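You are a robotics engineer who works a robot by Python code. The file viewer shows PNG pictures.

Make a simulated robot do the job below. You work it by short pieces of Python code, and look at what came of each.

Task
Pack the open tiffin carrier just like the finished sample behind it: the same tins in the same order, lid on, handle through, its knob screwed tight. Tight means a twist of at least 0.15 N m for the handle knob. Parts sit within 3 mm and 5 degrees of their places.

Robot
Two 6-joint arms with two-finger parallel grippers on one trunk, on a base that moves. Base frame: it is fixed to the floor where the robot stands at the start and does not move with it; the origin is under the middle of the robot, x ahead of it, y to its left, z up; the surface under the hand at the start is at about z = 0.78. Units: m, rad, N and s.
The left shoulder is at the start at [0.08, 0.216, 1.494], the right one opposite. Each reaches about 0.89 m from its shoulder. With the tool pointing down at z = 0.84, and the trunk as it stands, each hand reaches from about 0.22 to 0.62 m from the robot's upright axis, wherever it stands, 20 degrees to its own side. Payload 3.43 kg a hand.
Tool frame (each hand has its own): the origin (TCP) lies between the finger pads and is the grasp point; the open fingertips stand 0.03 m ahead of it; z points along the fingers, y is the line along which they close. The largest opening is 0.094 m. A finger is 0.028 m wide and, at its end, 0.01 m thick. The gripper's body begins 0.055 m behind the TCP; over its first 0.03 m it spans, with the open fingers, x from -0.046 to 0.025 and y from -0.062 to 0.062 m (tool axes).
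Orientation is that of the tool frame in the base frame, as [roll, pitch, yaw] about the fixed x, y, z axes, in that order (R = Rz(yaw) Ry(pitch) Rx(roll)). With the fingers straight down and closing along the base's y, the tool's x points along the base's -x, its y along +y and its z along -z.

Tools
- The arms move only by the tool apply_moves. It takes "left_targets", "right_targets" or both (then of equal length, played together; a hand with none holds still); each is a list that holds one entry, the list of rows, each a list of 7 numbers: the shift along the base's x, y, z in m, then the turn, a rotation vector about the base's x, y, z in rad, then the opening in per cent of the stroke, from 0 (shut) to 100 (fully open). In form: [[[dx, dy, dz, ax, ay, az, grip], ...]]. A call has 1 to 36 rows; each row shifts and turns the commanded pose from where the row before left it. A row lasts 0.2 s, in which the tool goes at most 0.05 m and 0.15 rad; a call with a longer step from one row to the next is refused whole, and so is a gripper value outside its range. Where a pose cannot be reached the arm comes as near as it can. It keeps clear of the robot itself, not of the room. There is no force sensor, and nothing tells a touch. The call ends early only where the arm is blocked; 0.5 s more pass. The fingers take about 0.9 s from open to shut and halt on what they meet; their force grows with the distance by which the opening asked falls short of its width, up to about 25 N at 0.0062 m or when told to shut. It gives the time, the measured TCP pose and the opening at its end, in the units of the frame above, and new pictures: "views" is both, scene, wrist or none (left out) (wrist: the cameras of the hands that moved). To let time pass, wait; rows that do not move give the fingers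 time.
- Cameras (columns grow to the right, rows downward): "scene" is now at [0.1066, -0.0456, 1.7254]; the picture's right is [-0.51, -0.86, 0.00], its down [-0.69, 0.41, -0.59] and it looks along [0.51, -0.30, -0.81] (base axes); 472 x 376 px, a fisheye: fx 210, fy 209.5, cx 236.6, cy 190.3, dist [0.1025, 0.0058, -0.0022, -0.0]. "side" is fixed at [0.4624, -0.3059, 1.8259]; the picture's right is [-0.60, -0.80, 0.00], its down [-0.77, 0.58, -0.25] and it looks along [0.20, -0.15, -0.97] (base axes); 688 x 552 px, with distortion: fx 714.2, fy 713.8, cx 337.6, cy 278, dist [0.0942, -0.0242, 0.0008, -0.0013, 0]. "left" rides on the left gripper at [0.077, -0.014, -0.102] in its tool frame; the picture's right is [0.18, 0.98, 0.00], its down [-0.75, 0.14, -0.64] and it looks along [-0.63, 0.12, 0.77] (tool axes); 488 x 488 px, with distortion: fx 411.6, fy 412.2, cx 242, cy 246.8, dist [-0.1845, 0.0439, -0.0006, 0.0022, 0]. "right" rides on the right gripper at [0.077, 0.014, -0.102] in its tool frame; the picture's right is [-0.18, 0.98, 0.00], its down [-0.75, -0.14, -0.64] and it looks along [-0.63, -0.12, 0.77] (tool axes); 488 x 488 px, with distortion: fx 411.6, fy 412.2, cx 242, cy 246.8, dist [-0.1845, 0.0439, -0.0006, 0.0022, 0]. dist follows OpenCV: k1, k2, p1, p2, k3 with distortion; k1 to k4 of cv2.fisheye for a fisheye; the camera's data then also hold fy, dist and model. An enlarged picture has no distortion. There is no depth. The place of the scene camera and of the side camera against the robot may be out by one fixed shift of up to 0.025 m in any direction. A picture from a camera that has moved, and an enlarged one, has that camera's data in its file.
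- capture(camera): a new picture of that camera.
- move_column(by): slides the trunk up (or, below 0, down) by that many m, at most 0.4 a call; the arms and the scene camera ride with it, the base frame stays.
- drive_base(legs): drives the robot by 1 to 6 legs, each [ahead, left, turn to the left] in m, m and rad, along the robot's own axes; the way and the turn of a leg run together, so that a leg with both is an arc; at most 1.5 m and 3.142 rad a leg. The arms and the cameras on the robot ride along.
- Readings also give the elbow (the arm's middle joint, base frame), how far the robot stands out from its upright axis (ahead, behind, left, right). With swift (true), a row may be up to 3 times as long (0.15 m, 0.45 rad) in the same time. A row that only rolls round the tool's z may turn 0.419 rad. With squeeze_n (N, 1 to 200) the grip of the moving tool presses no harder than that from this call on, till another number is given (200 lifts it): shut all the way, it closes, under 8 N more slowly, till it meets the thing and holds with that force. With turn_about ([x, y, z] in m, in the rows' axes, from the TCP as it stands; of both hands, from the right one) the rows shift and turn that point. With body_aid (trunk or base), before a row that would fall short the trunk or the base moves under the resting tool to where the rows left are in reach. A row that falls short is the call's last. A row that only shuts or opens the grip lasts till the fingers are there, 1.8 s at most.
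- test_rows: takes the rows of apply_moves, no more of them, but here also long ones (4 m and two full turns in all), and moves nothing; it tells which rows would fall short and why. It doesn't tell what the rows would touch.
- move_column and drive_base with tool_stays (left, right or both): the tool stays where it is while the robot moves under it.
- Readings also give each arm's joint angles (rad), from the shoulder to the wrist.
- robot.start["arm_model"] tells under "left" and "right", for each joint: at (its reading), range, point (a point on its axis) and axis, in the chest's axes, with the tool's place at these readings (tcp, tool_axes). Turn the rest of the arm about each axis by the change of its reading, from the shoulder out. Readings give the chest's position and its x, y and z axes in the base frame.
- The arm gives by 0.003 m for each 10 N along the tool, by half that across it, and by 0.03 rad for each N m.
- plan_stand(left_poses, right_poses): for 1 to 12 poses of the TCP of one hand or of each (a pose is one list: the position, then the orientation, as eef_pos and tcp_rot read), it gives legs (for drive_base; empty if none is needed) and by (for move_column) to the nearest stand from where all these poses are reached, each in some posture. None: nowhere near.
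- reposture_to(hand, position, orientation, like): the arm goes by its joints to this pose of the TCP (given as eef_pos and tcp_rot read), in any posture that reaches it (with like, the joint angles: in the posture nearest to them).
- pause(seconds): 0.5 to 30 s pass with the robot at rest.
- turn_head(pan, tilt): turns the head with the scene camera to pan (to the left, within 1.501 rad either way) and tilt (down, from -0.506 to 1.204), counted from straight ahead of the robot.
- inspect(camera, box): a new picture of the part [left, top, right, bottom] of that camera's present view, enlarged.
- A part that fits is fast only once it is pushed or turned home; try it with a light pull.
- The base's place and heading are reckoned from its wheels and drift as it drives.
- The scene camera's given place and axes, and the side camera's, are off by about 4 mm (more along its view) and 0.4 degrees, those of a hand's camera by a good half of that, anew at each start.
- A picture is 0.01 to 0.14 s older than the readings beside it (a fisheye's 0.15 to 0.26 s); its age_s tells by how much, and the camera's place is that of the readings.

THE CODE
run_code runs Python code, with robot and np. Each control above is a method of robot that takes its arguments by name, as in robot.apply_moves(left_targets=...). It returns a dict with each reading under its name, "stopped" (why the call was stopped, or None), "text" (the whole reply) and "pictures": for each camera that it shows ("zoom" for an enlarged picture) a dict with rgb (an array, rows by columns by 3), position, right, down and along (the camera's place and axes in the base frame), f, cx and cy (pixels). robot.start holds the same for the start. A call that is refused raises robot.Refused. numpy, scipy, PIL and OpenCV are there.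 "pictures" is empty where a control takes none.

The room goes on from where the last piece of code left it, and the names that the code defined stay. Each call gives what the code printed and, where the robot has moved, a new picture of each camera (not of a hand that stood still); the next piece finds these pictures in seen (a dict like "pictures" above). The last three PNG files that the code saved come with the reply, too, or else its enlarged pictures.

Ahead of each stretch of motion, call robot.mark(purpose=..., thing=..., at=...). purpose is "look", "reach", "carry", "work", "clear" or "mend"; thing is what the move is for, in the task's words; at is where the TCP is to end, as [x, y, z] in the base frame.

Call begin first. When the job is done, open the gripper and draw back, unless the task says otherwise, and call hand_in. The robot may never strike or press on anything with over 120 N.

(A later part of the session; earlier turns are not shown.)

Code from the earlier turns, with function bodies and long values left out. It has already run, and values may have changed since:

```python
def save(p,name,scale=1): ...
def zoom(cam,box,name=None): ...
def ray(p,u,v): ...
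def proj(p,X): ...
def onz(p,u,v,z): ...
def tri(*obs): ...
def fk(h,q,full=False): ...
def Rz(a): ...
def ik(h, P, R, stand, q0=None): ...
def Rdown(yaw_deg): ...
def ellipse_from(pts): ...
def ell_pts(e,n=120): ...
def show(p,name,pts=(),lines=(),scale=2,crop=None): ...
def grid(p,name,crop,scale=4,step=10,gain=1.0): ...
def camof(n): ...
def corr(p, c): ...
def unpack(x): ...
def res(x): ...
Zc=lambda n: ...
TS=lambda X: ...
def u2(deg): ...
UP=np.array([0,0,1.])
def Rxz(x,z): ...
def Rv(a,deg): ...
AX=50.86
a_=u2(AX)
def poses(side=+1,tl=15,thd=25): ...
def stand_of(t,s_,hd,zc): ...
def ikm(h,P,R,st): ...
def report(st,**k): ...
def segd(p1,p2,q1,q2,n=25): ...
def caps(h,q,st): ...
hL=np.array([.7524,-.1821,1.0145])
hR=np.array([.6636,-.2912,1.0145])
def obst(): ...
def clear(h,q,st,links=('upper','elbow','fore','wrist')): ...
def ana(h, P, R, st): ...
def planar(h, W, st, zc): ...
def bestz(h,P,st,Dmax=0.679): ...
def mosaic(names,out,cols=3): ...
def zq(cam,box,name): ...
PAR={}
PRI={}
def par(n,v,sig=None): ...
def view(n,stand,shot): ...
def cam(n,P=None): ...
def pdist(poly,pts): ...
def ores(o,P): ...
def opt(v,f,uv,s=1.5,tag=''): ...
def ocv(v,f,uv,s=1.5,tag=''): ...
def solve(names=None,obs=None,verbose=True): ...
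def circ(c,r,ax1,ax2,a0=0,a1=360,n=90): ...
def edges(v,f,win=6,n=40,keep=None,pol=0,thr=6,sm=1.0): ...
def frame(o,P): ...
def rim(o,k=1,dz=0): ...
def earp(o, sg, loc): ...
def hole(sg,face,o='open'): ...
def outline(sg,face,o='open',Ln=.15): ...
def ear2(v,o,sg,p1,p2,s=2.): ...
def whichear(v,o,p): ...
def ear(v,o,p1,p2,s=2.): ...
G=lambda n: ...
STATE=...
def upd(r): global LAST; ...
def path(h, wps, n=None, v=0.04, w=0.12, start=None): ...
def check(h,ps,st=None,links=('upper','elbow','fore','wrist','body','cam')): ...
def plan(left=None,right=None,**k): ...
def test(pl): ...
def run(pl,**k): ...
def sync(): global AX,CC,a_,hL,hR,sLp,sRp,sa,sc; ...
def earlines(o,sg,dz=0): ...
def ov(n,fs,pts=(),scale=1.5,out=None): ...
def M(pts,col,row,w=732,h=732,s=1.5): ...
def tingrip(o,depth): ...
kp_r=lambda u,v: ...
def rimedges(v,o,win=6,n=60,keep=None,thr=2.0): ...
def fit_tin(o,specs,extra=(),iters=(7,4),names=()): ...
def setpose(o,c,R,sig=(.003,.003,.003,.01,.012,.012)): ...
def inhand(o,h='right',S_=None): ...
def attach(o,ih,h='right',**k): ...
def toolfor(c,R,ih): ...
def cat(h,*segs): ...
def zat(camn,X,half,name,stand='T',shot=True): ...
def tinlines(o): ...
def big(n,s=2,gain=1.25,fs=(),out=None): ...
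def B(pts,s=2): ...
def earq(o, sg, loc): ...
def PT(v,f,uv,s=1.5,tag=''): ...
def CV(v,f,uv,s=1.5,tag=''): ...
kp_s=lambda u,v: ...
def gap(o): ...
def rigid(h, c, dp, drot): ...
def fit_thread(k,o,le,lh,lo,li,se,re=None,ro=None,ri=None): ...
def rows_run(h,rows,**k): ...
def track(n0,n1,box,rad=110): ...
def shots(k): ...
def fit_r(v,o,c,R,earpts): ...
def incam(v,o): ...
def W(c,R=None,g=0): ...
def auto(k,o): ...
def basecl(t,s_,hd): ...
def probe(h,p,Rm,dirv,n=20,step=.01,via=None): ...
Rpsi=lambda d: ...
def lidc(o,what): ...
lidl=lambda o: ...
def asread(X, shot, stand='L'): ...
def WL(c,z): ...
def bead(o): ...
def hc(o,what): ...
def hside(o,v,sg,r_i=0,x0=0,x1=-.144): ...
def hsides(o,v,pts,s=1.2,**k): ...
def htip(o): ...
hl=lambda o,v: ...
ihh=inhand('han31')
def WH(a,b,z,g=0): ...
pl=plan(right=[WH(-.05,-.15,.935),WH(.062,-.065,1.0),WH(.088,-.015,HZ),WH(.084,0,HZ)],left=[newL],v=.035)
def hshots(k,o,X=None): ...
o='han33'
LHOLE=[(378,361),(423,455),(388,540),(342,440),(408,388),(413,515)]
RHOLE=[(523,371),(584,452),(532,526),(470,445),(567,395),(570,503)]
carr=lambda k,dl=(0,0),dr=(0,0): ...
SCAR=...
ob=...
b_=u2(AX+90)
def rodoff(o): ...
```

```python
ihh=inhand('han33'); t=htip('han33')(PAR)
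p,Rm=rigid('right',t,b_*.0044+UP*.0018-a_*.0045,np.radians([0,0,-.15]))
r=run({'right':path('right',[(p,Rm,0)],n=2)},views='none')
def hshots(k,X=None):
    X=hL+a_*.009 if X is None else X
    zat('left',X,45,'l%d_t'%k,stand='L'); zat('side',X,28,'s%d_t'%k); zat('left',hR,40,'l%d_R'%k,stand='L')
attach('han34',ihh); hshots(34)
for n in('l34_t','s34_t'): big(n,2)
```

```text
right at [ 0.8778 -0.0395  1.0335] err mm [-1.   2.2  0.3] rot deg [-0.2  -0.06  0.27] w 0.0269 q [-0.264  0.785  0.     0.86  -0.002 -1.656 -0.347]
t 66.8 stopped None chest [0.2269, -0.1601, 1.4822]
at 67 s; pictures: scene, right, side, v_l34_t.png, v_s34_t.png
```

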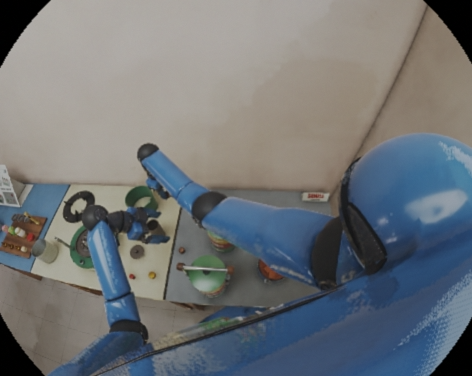

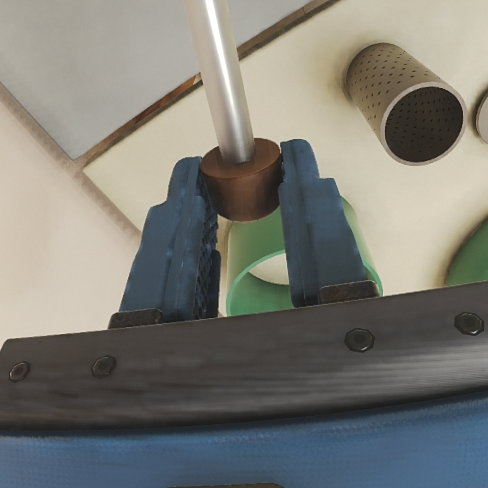

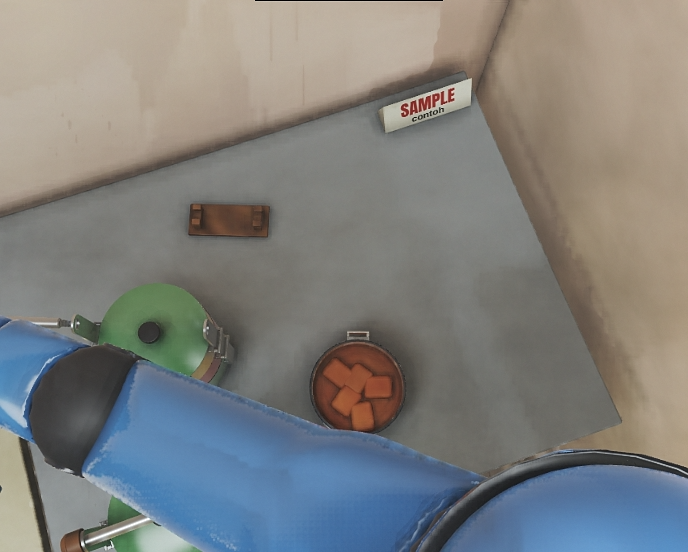

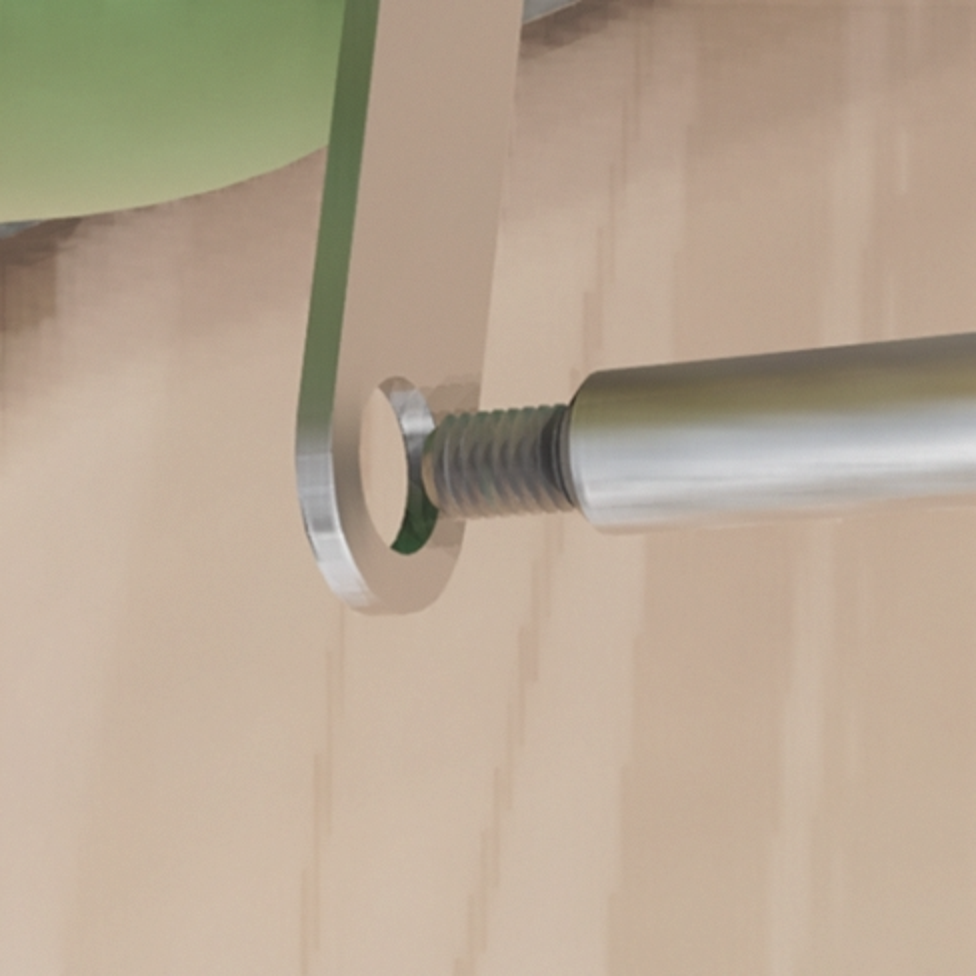

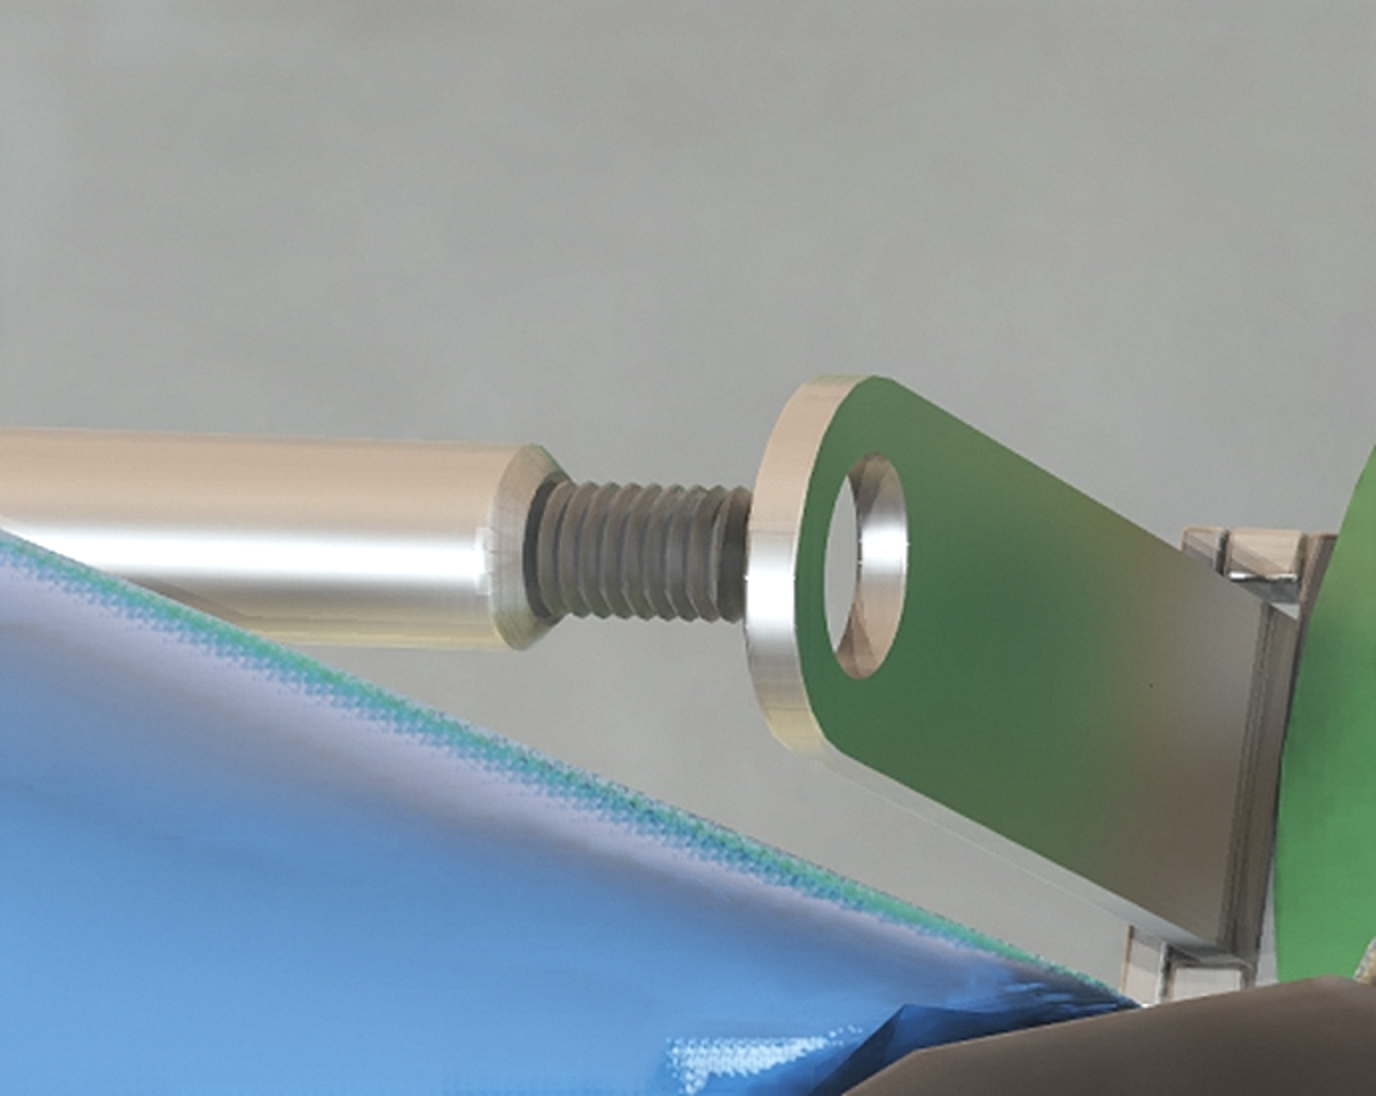

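```python
def fit_rod(k,o,obs,dl,sig=(.003,.003,.003,.003,.003,.003)):
    par('shot_l%d'%k,PAR['shot_l33'],[.001]*3+[.001]*3); PRI[o]=(PAR[o].copy(),np.array(sig))
    dr=track('l33_R','l%d_R'%k,(195,150,320,295),40)[0]*2
    solve([o,'shot_l%d'%k],carr(k,dl,dr)+obs); return rodoff(o)
o='han34'; TH=dict(r_i=5,x0=-.146,x1=-.158)
g=fit_rod(34,o,[hsides(o,'l34_t',B([(605,371),(800,351),(970,334)]),1.),hsides(o,'l34_t',B([(610,533),(830,520)]),1.),hsides(o,'l34_t',B([(470,411),(560,404)]),1.,**TH),hsides(o,'l34_t',B([(470,518),(565,513)]),1.,**TH),CV('l34_t',hc(o,'sh'),B([(597,372),(575,450),(600,530)]),2),
 hsides(o,'s34_t',B([(10,428),(250,436),(525,444)]),1.2),hsides(o,'s34_t',B([(280,644),(510,651)]),1.2),CV('s34_t',hc(o,'sh'),B([(535,444),(493,550),(520,651)]),1.5)],(19,15))
```

```text
cost 12.7 n 44
  han34 [ 0.8638 -0.0556  1.0104  0.8885 -0.0027  0.0026] +- [0.0003 0.0003 0.0004 0.0026 0.0027 0.0028]
  shot_l34 [ 0.0004 -0.0009  0.0008 -0.0021  0.001   0.003 ] +- [0.0004 0.0003 0.0003 0.0008 0.0009 0.0009]
l34_t:hL 0.3 | l34_R:hR 0.5 | l34_t:side 0.2 | l34_t:side 2.5 | l34_t:side 0.9 | l34_t:side 1.0 | l34_t: 4.1 | s34_t:side 0.7 | s34_t:side 0.5 | s34_t: 1.2
left hole: rod off b -0.12 z 0.48 mm; tip past its middle by -4.3
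right hole: rod off b -0.85 z 1.02 mm; tip past its middle by -149.3
yaw err 0.29, tip-down pitch -0.21
at 67 s; pictures: none, as the robot has not moved
```

```python
ihh=inhand('han34'); p,Rm=STATE['right']
robot.mark(purpose='work',thing='handle',at=[0.777,-0.166,1.033])
r=run({'right':path('right',[(p-a_*.008-UP*.0004+b_*.0002,Rm,0),(p-a_*.026-UP*.0004+b_*.0003,Rm,0)],n=7)},views='none')
attach('han35',ihh); rodoff('han35'); hshots(35,hL-a_*.004)
for n in('l35_t','s35_t'): big(n,2,fs=[hole(1,-1)] if n[0]=='s' else [])
```

```text
right at [ 0.8606 -0.0592  1.0343] err mm [-0.5  0.2  1.2] rot deg [-0.08 -0.01  0.12] w 0.0269 q [-0.25   0.684  0.     1.051 -0.002 -1.744 -0.363]
t 68.5 stopped None chest [0.2271, -0.1601, 1.4822]
left hole: rod off b 0.47 z 1.34 mm; tip past its middle by 21.9
right hole: rod off b -0.56 z 2.02 mm; tip past its middle by -123.1
yaw err 0.41, tip-down pitch -0.27
at 69 s; pictures: scene, right, side, v_l35_t.png, v_s35_t.png
```

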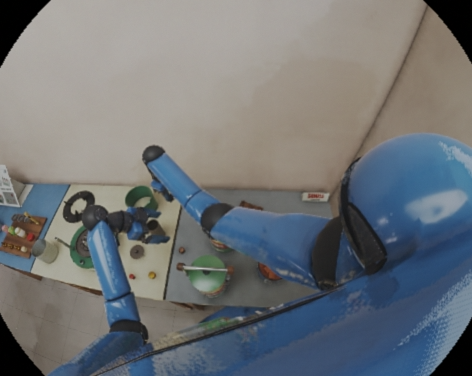

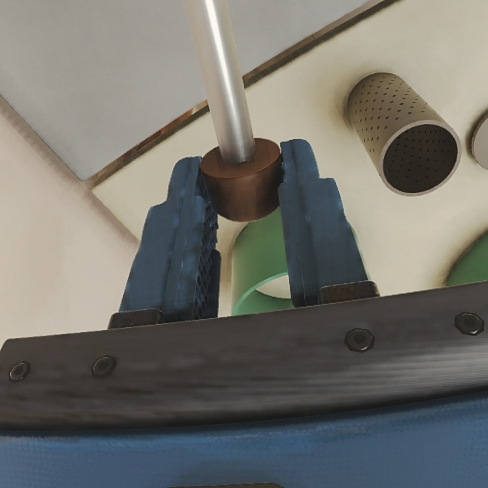

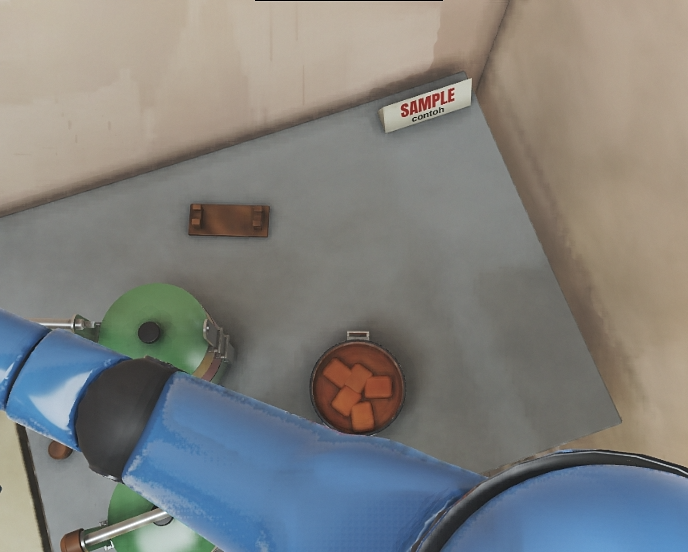

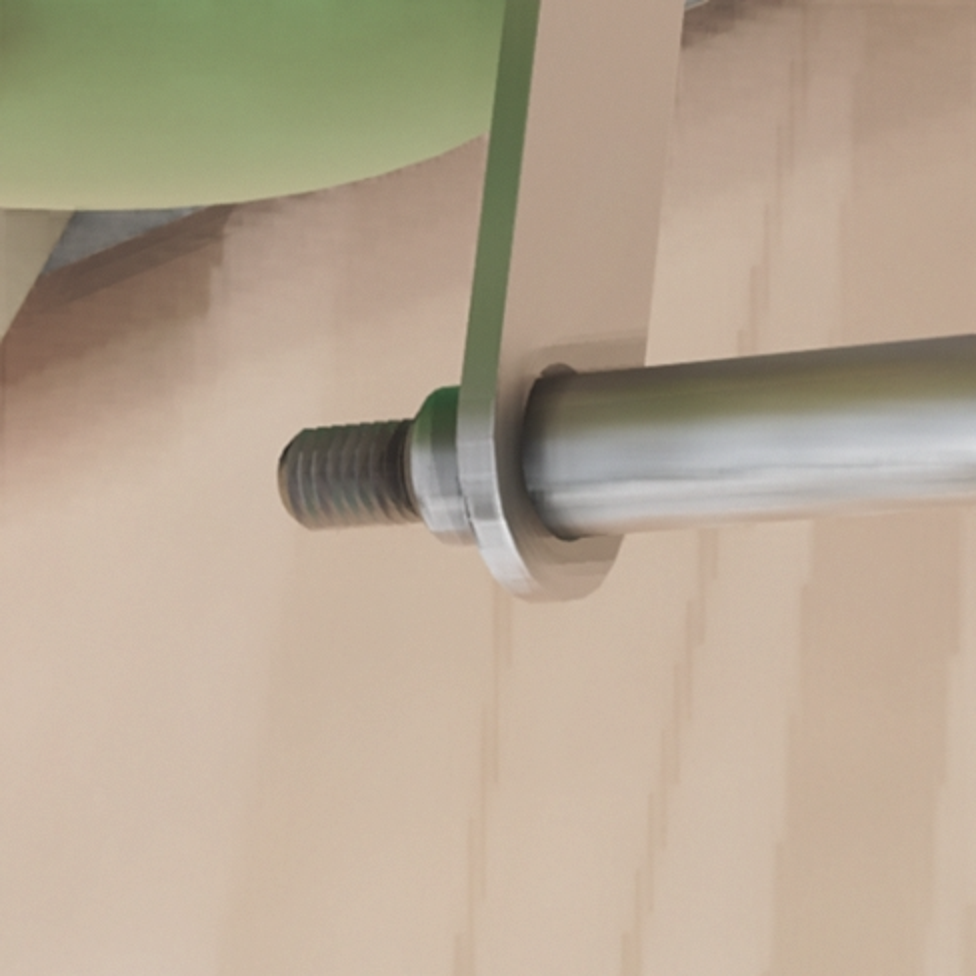

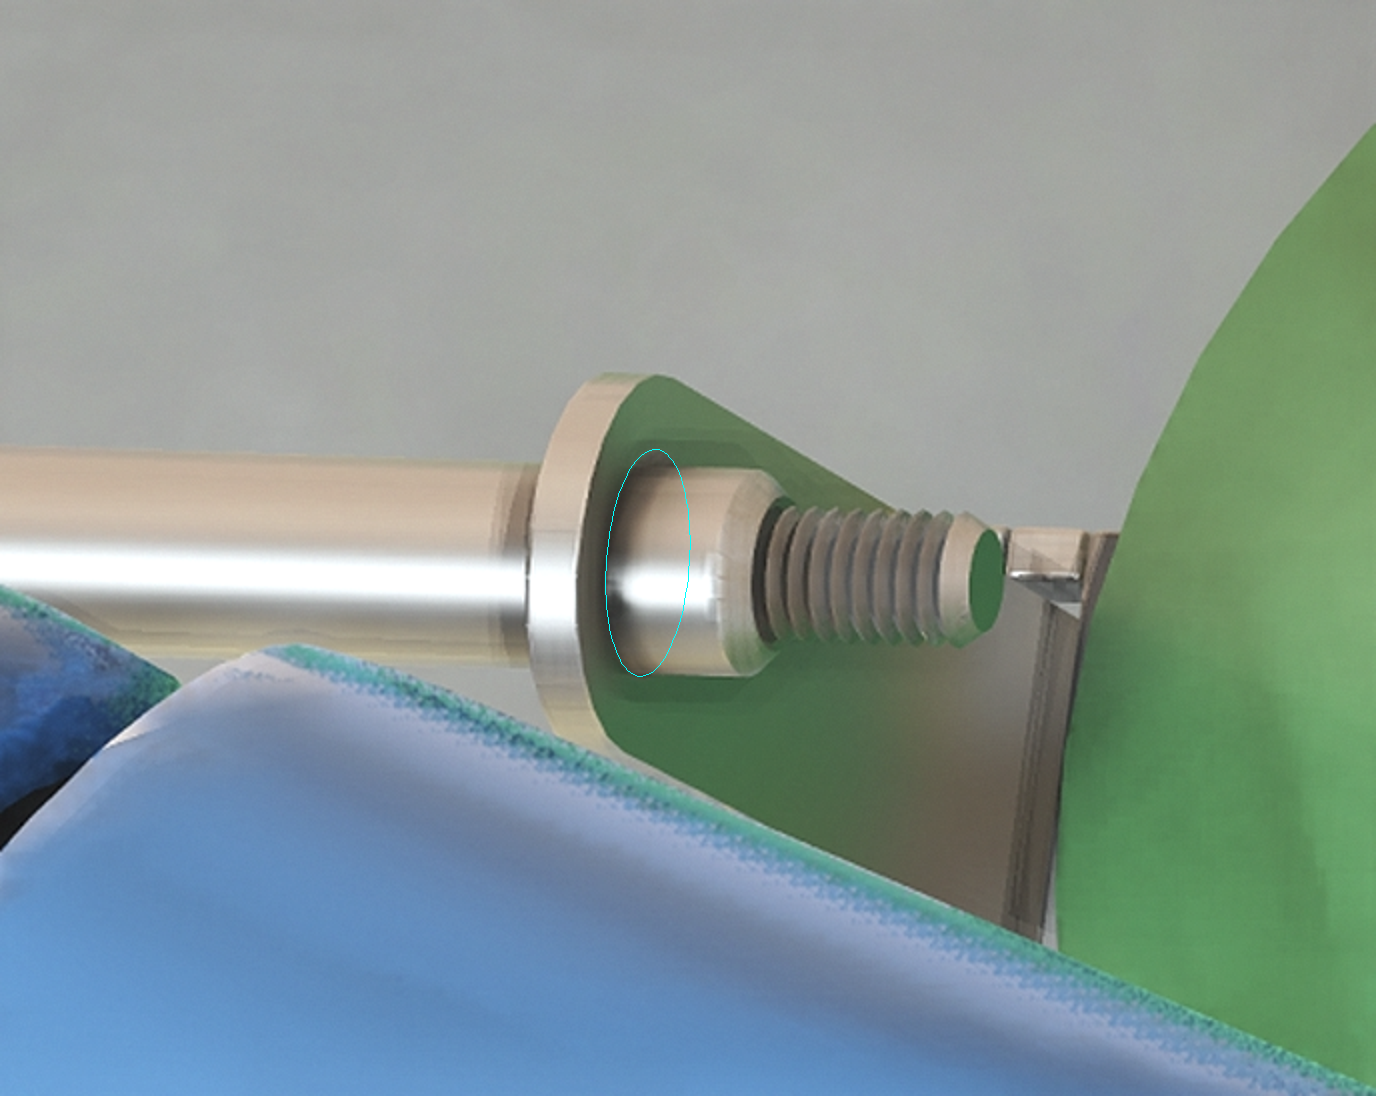

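```python
o='han35'
g=fit_rod(35,o,[hsides(o,'l35_t',B([(600,371),(800,351),(970,334)]),1.),hsides(o,'l35_t',B([(620,535),(800,522)]),1.5),hsides(o,'l35_t',B([(320,427),(400,420)]),1.,**TH),hsides(o,'l35_t',B([(320,529),(410,524)]),1.,**TH),CV('l35_t',hc(o,'sh'),B([(440,388),(443,543)]),2),
 hsides(o,'s35_t',B([(10,447),(250,455),(500,463),(750,469)]),1.2),hsides(o,'s35_t',B([(180,658),(480,667),(740,676)]),1.2),CV('s35_t',hc(o,'sh'),B([(760,469),(720,575),(745,676)]),1.5)],(181,2))
ihh=inhand(o); p,Rm=rigid('right',hL,-a_*.06-b_*(g[0]@b_)-UP*g[0][2],np.zeros(3))
p0=STATE['right'][0]
r=run({'right':path('right',[(p0+(p-p0)*.15-b_*.0002-UP*.0002,Rm,0),(p,Rm,0)],n=7)},views='none')
attach('han36',ihh); rodoff('han36')
zat('left',hL-a_*.004,45,'l36_t',stand='L'); zat('left',hR,40,'l36_R',stand='L'); tp=htip('han36')(PAR); zat('left',tp+a_*.012,40,'l36_tip',stand='L'); zat('side',tp+a_*.015,28,'s36_tip')
for n in('l36_t','l36_tip','s36_tip'): big(n,2)
```

```text
cost 7.9 n 45
  han35 [ 0.8467 -0.0749  1.0105  0.8916 -0.0039  0.0023] +- [0.0002 0.0002 0.0003 0.0025 0.0026 0.0027]
  shot_l35 [ 0.0003 -0.0009  0.0008 -0.0021  0.001   0.0029] +- [0.0004 0.0003 0.0003 0.0008 0.0009 0.0009]
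l35_t:hL 0.3 | l35_R:hR 0.5 | l35_t:side 0.2 | l35_t:side 1.3 | l35_t:side 1.0 | l35_t:side 1.2 | l35_t: 1.0 | s35_t:side 0.6 | s35_t:side 1.0 | s35_t: 1.7
left hole: rod off b 0.54 z 0.59 mm; tip past its middle by 21.4
right hole: rod off b -0.66 z 1.25 mm; tip past its middle by -123.6
yaw err 0.47, tip-down pitch -0.26
right at [ 0.8253 -0.1059  1.0325] err mm [ 2.4  0.  -1.2] rot deg [ 0.04 -0.04 -0.46] w 0.0269 q [-0.208  0.506  0.     1.353 -0.003 -1.873 -0.398]
t 70.3 stopped None chest [0.2269, -0.16, 1.4822]
left hole: rod off b -0.53 z -1.57 mm; tip past its middle by 79.9
right hole: rod off b -0.57 z -1.06 mm; tip past its middle by -65.1
yaw err 0.02, tip-down pitch -0.20
at 70 s; pictures: scene, right, side, v_l36_t.png, v_l36_tip.png, v_s36_tip.png
```

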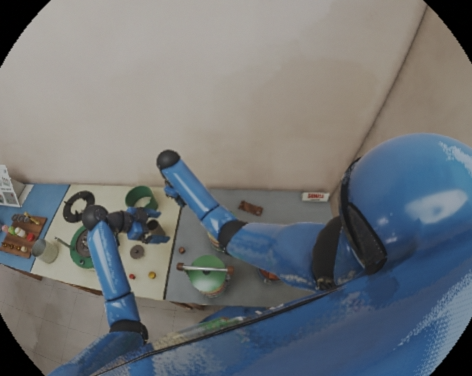

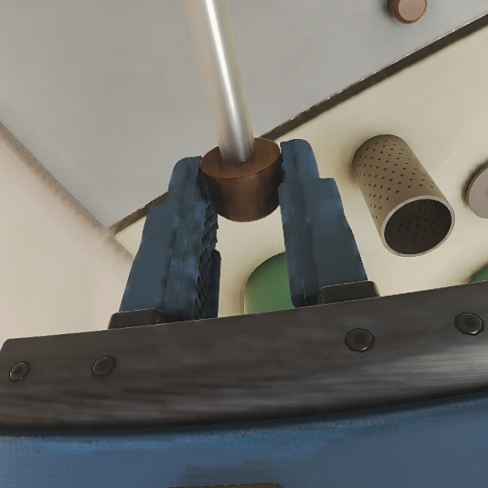

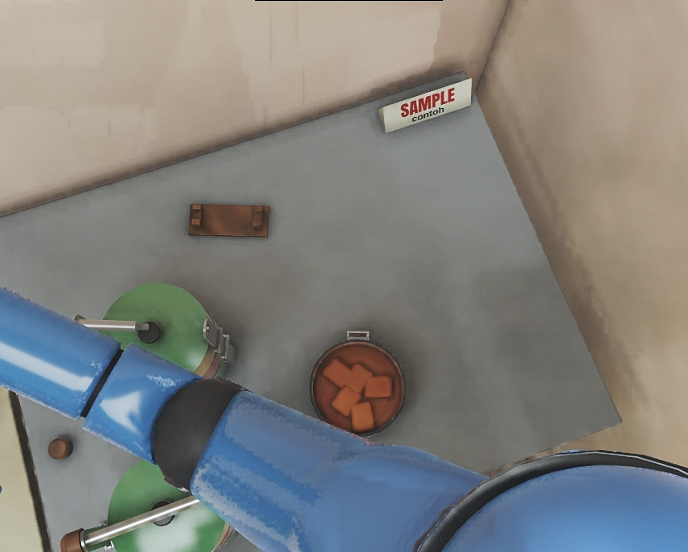

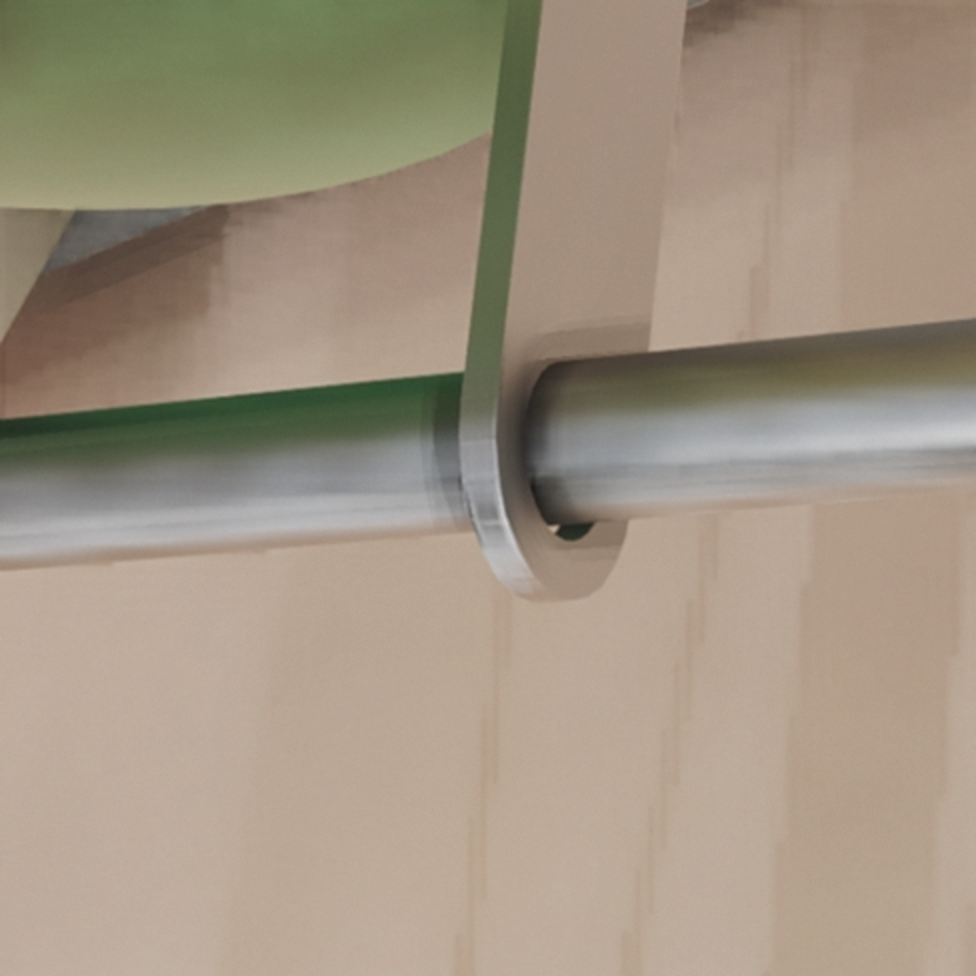

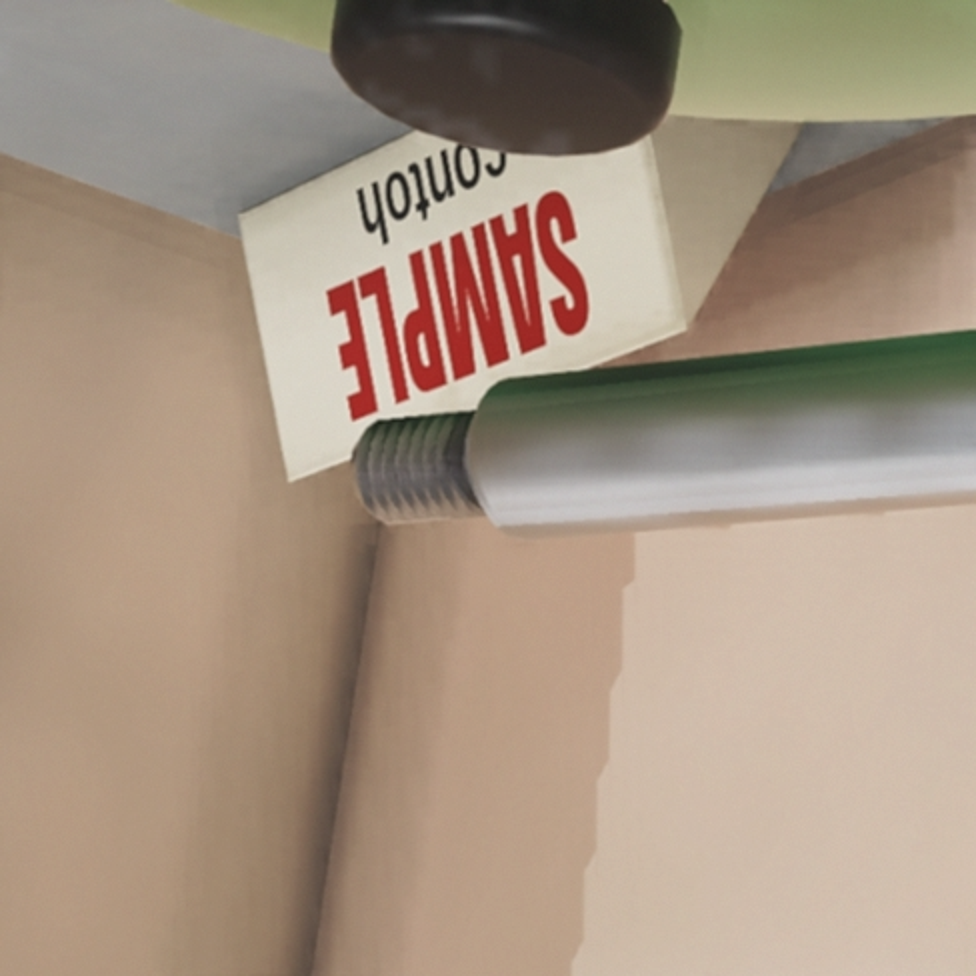

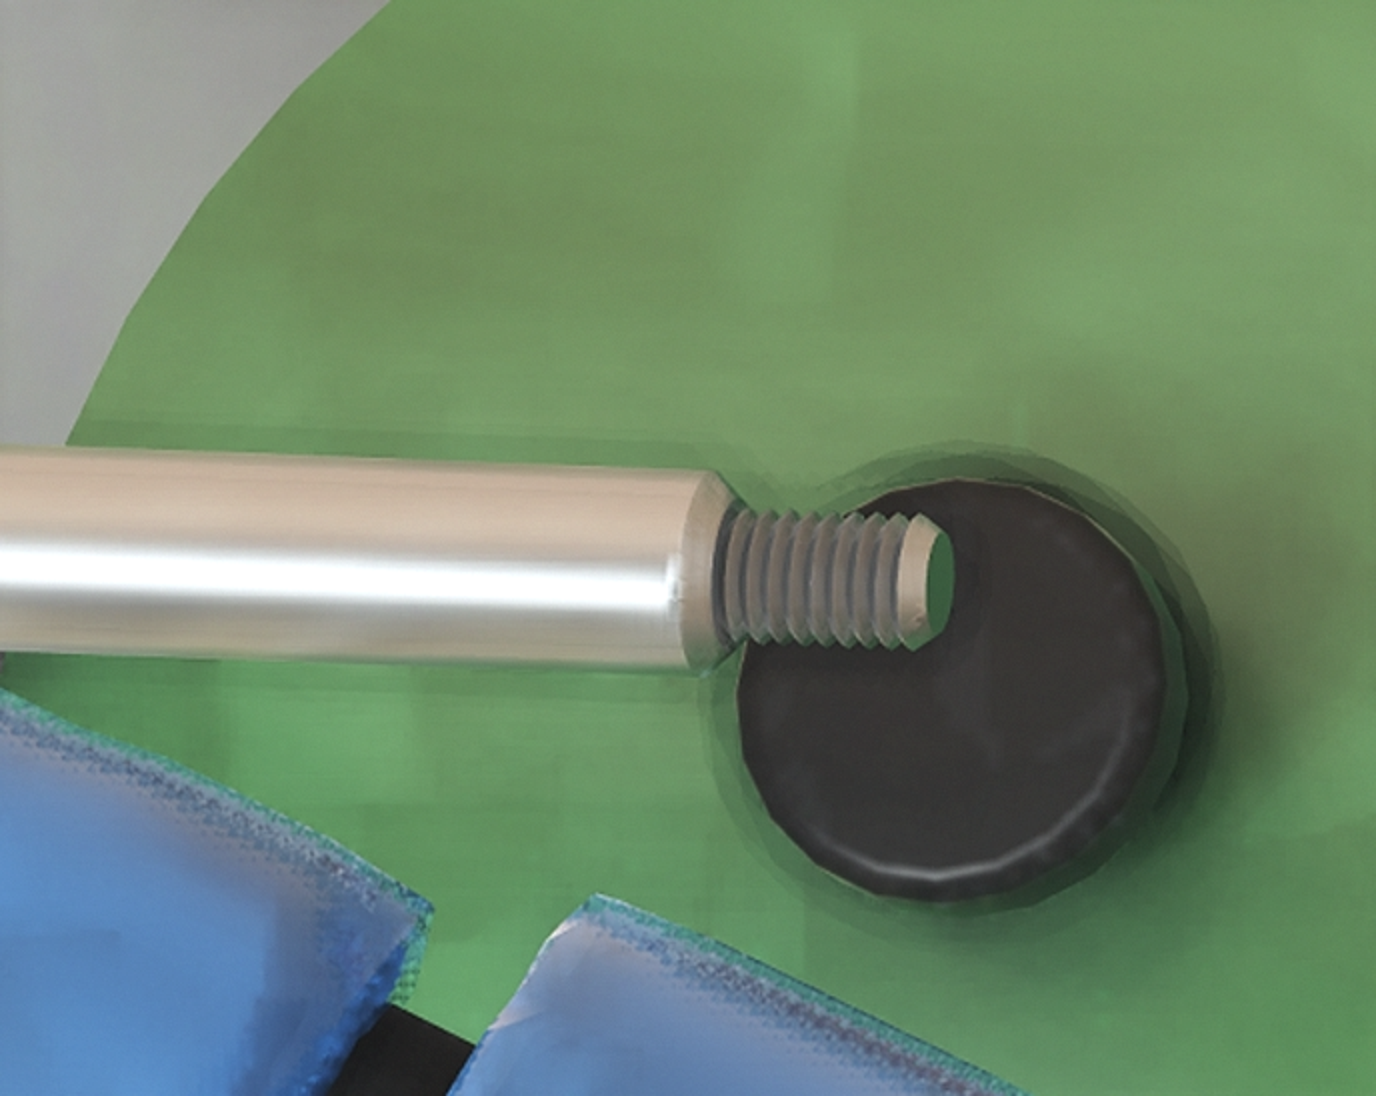

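```python
o='han36'
g=fit_rod(36,o,[hsides(o,'l36_t',B([(10,420),(250,394),(455,372),(600,357),(800,337),(970,319)]),1.),hsides(o,'l36_t',B([(10,570),(270,550),(620,520),(720,513)]),1.5),
 hsides(o,'l36_tip',B([(510,379),(700,359),(970,331)]),1.),hsides(o,'l36_tip',B([(560,537),(750,523)]),1.5),hsides(o,'l36_tip',B([(385,420),(465,412)]),1.,**TH),hsides(o,'l36_tip',B([(400,526),(480,520)]),1.5,**TH),CV('l36_tip',hc(o,'sh'),B([(500,380),(478,460),(505,535)]),3),
 hsides(o,'s36_tip',B([(80,447),(400,460),(690,470)]),1.2),hsides(o,'s36_tip',B([(20,653),(350,666),(680,677)]),1.5),CV('s36_tip',hc(o,'sh'),B([(708,470),(680,575),(697,677)]),1.5)],(183,2),sig=(.003,.003,.003,.005,.005,.005))
```

```text
cost 11.0 n 55
  han36 [ 0.8101 -0.1208  1.0094  0.8854 -0.0081  0.0055] +- [0.0003 0.0003 0.0003 0.0033 0.0042 0.0049]
  shot_l36 [ 0.0003 -0.001   0.0008 -0.0021  0.001   0.0027] +- [0.0004 0.0003 0.0003 0.0008 0.0009 0.0009]
l36_t:hL 0.3 | l36_R:hR 0.5 | l36_t:side 0.4 | l36_t:side 0.7 | l36_tip:side 1.7 | l36_tip:side 0.6 | l36_tip:side 0.7 | l36_tip:side 0.3 | l36_tip: 3.9 | s36_tip:side 0.7 | s36_tip:side 0.9 | s36_tip: 1.5
left hole: rod off b 0.68 z -0.40 mm; tip past its middle by 80.2
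right hole: rod off b 0.38 z 1.01 mm; tip past its middle by -64.9
yaw err 0.12, tip-down pitch -0.56
at 70 s; pictures: none, as the robot has not moved
```

```python
ihh=inhand(o); p0=STATE['right'][0]
p,Rm=rigid('right',hL,-a_*.059-b_*.0005+UP*.0001,-b_*np.radians(.25))
r=run({'right':path('right',[(p,Rm,0)],n=7)},views='none')
attach('han37',ihh); rodoff('han37')
zat('left',hL-a_*.004,45,'l37_t',stand='L'); zat('left',hR,40,'l37_R',stand='L'); zat('side',hR+a_*.012,28,'s37_tip')
for n in('l37_t','l37_R','s37_tip'): big(n,2)
```

```text
right at [ 0.7872 -0.1527  1.0336] err mm [-1.  -0.8  0.6] rot deg [-0.06 -0.04  0.11] w 0.0269 q [-0.159  0.351  0.     1.606 -0.003 -1.962 -0.45 ]
t 72.1 stopped None chest [0.2272, -0.1604, 1.4821]
left hole: rod off b 0.44 z -0.04 mm; tip past its middle by 140.4
right hole: rod off b -0.14 z 0.79 mm; tip past its middle by -4.6
yaw err 0.23, tip-down pitch -0.33
at 72 s; pictures: scene, right, side, v_l37_t.png, v_l37_R.png, v_s37_tip.png
```

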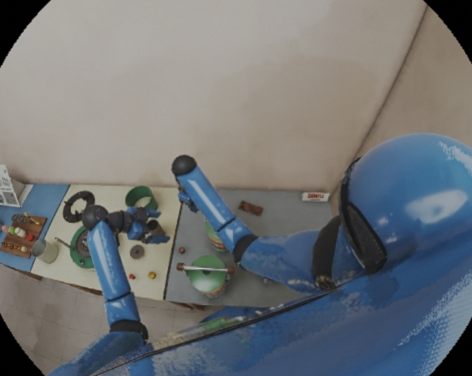

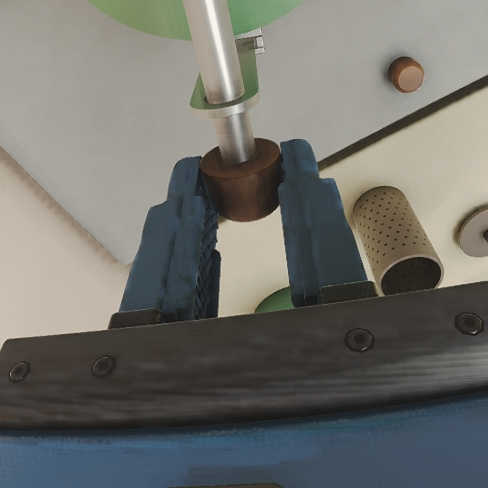

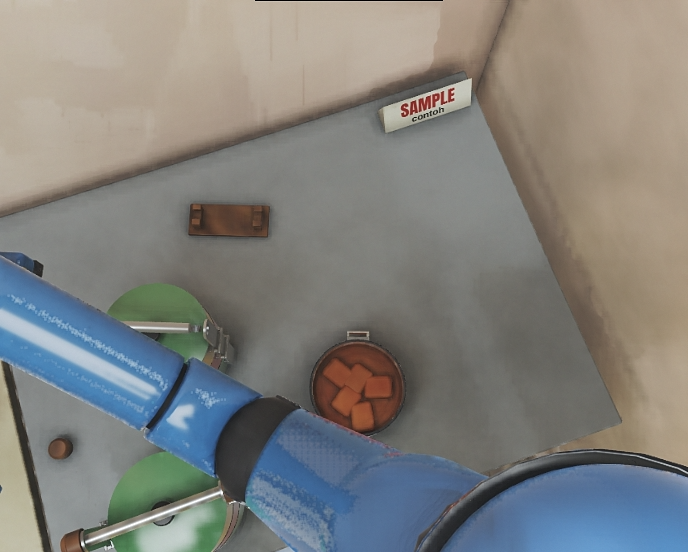

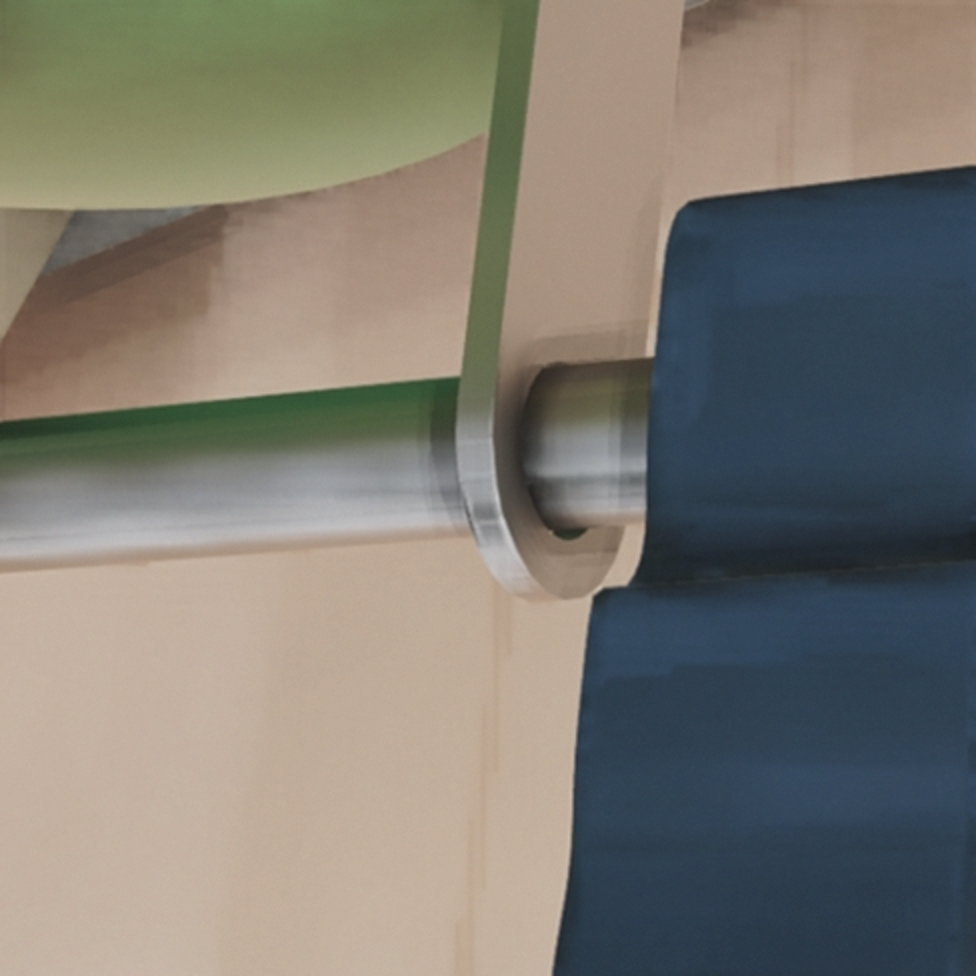

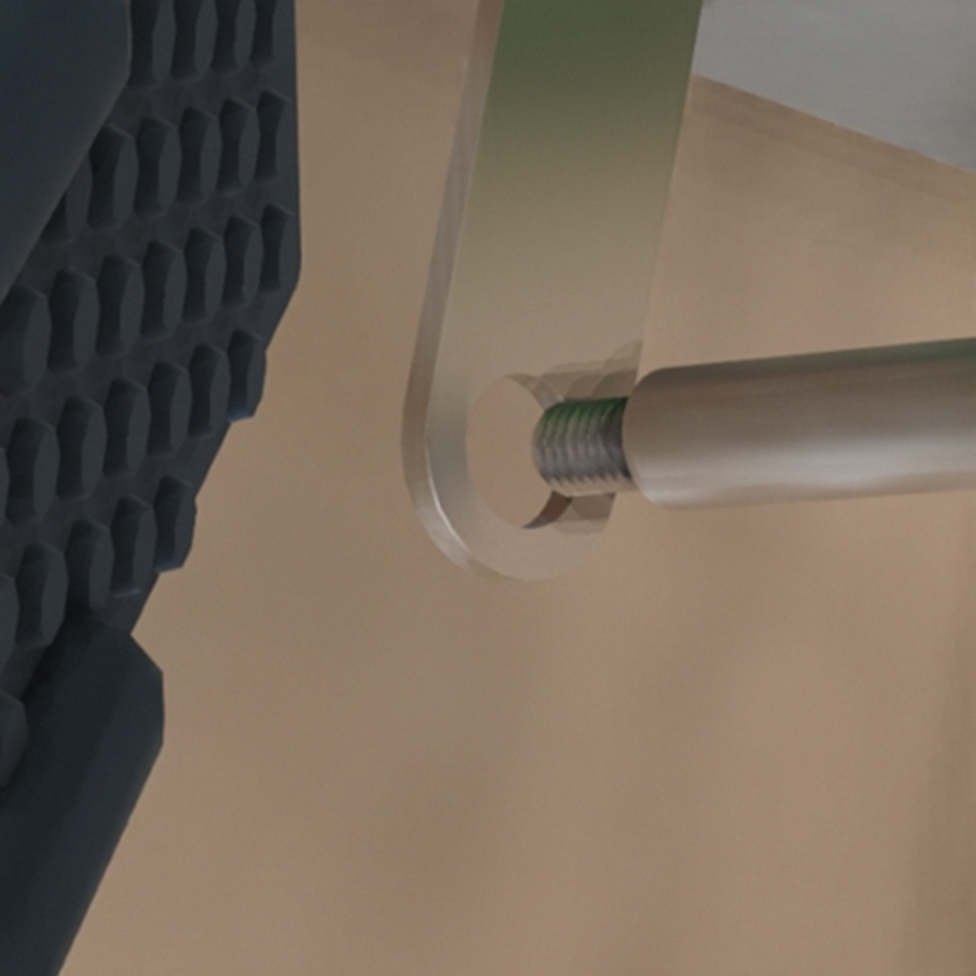

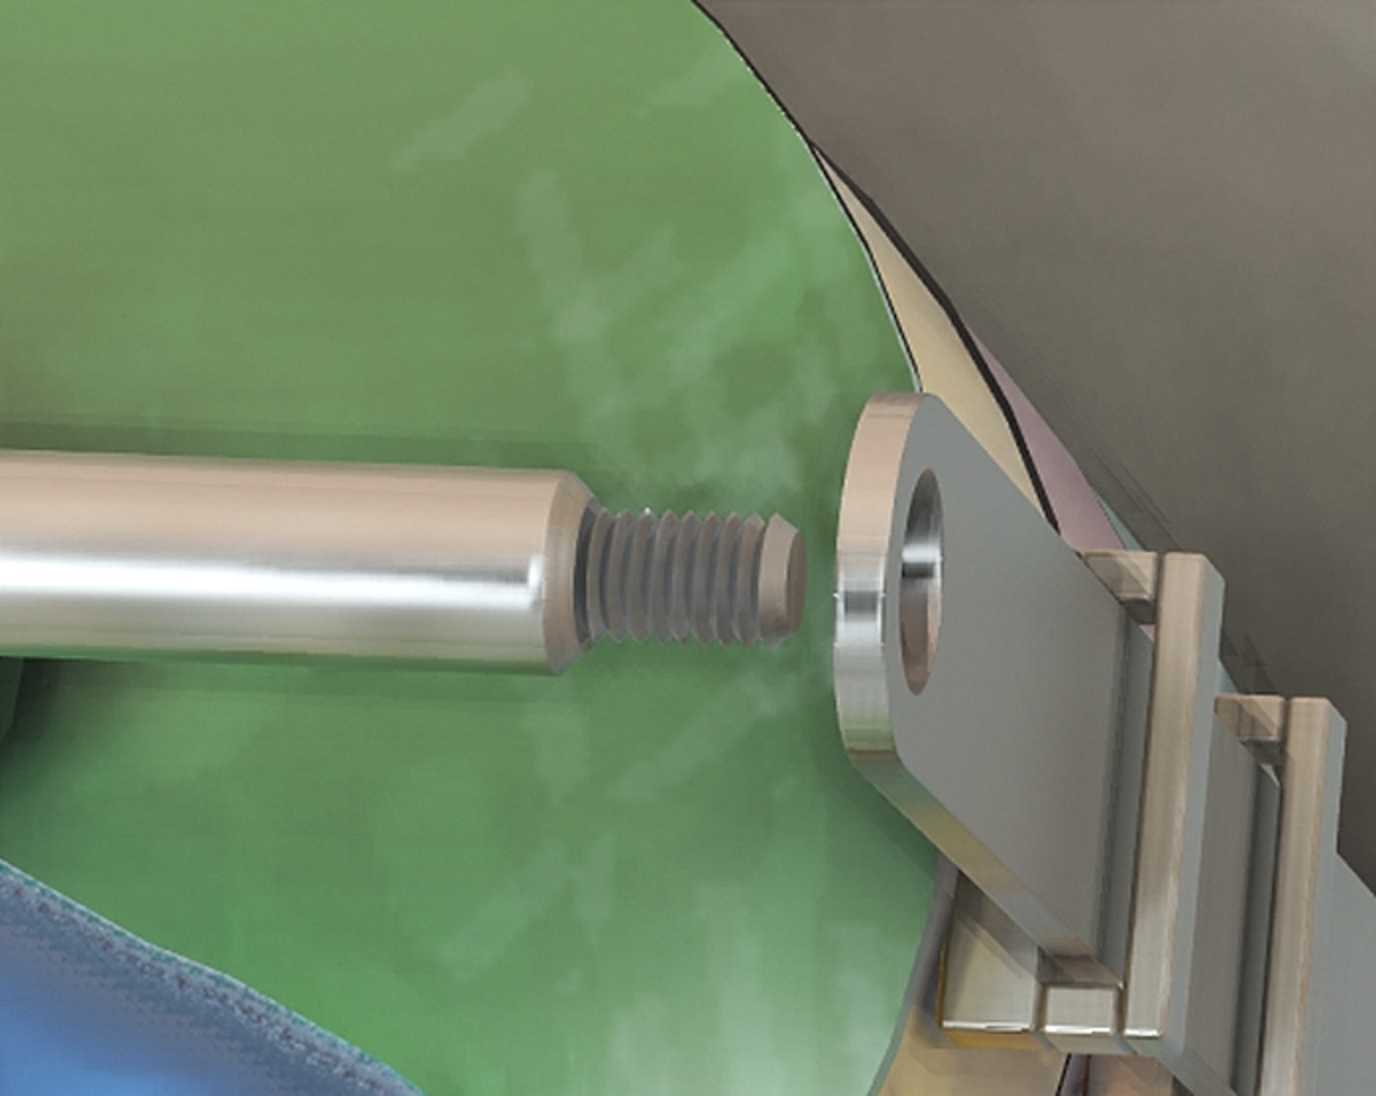

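```python
p,Rm=STATE['right']
r=run({'right':path('right',[(p-a_*.0158-b_*.0001+UP*.0001,Rm,0)],n=6)},views='none')
attach('han38',ihh); rodoff('han38')
zat('left',hR,40,'l38_R',stand='L'); zat('side',hR,28,'s38_tip'); zq('right',[170,70,320,220],'r38_h'); view('r38_h','L','r38')
big('l38_R',1.5); big('s38_tip',1.5,fs=[outline(-1,1)]); big('r38_h',1.5)
```

```text
right at [ 0.7767 -0.1649  1.034 ] err mm [-0.6  0.1  0.3] rot deg [0. 0. 0.] w 0.0269 q [-0.145  0.316  0.     1.658 -0.003 -1.979 -0.464]
t 73.4 stopped None chest [0.227, -0.1602, 1.4822]
left hole: rod off b 0.88 z 0.26 mm; tip past its middle by 156.5
right hole: rod off b 0.30 z 1.10 mm; tip past its middle by 11.5
yaw err 0.23, tip-down pitch -0.33
at 73 s; pictures: scene, right, side, v_l38_R.png, v_s38_tip.png, v_r38_h.png
```

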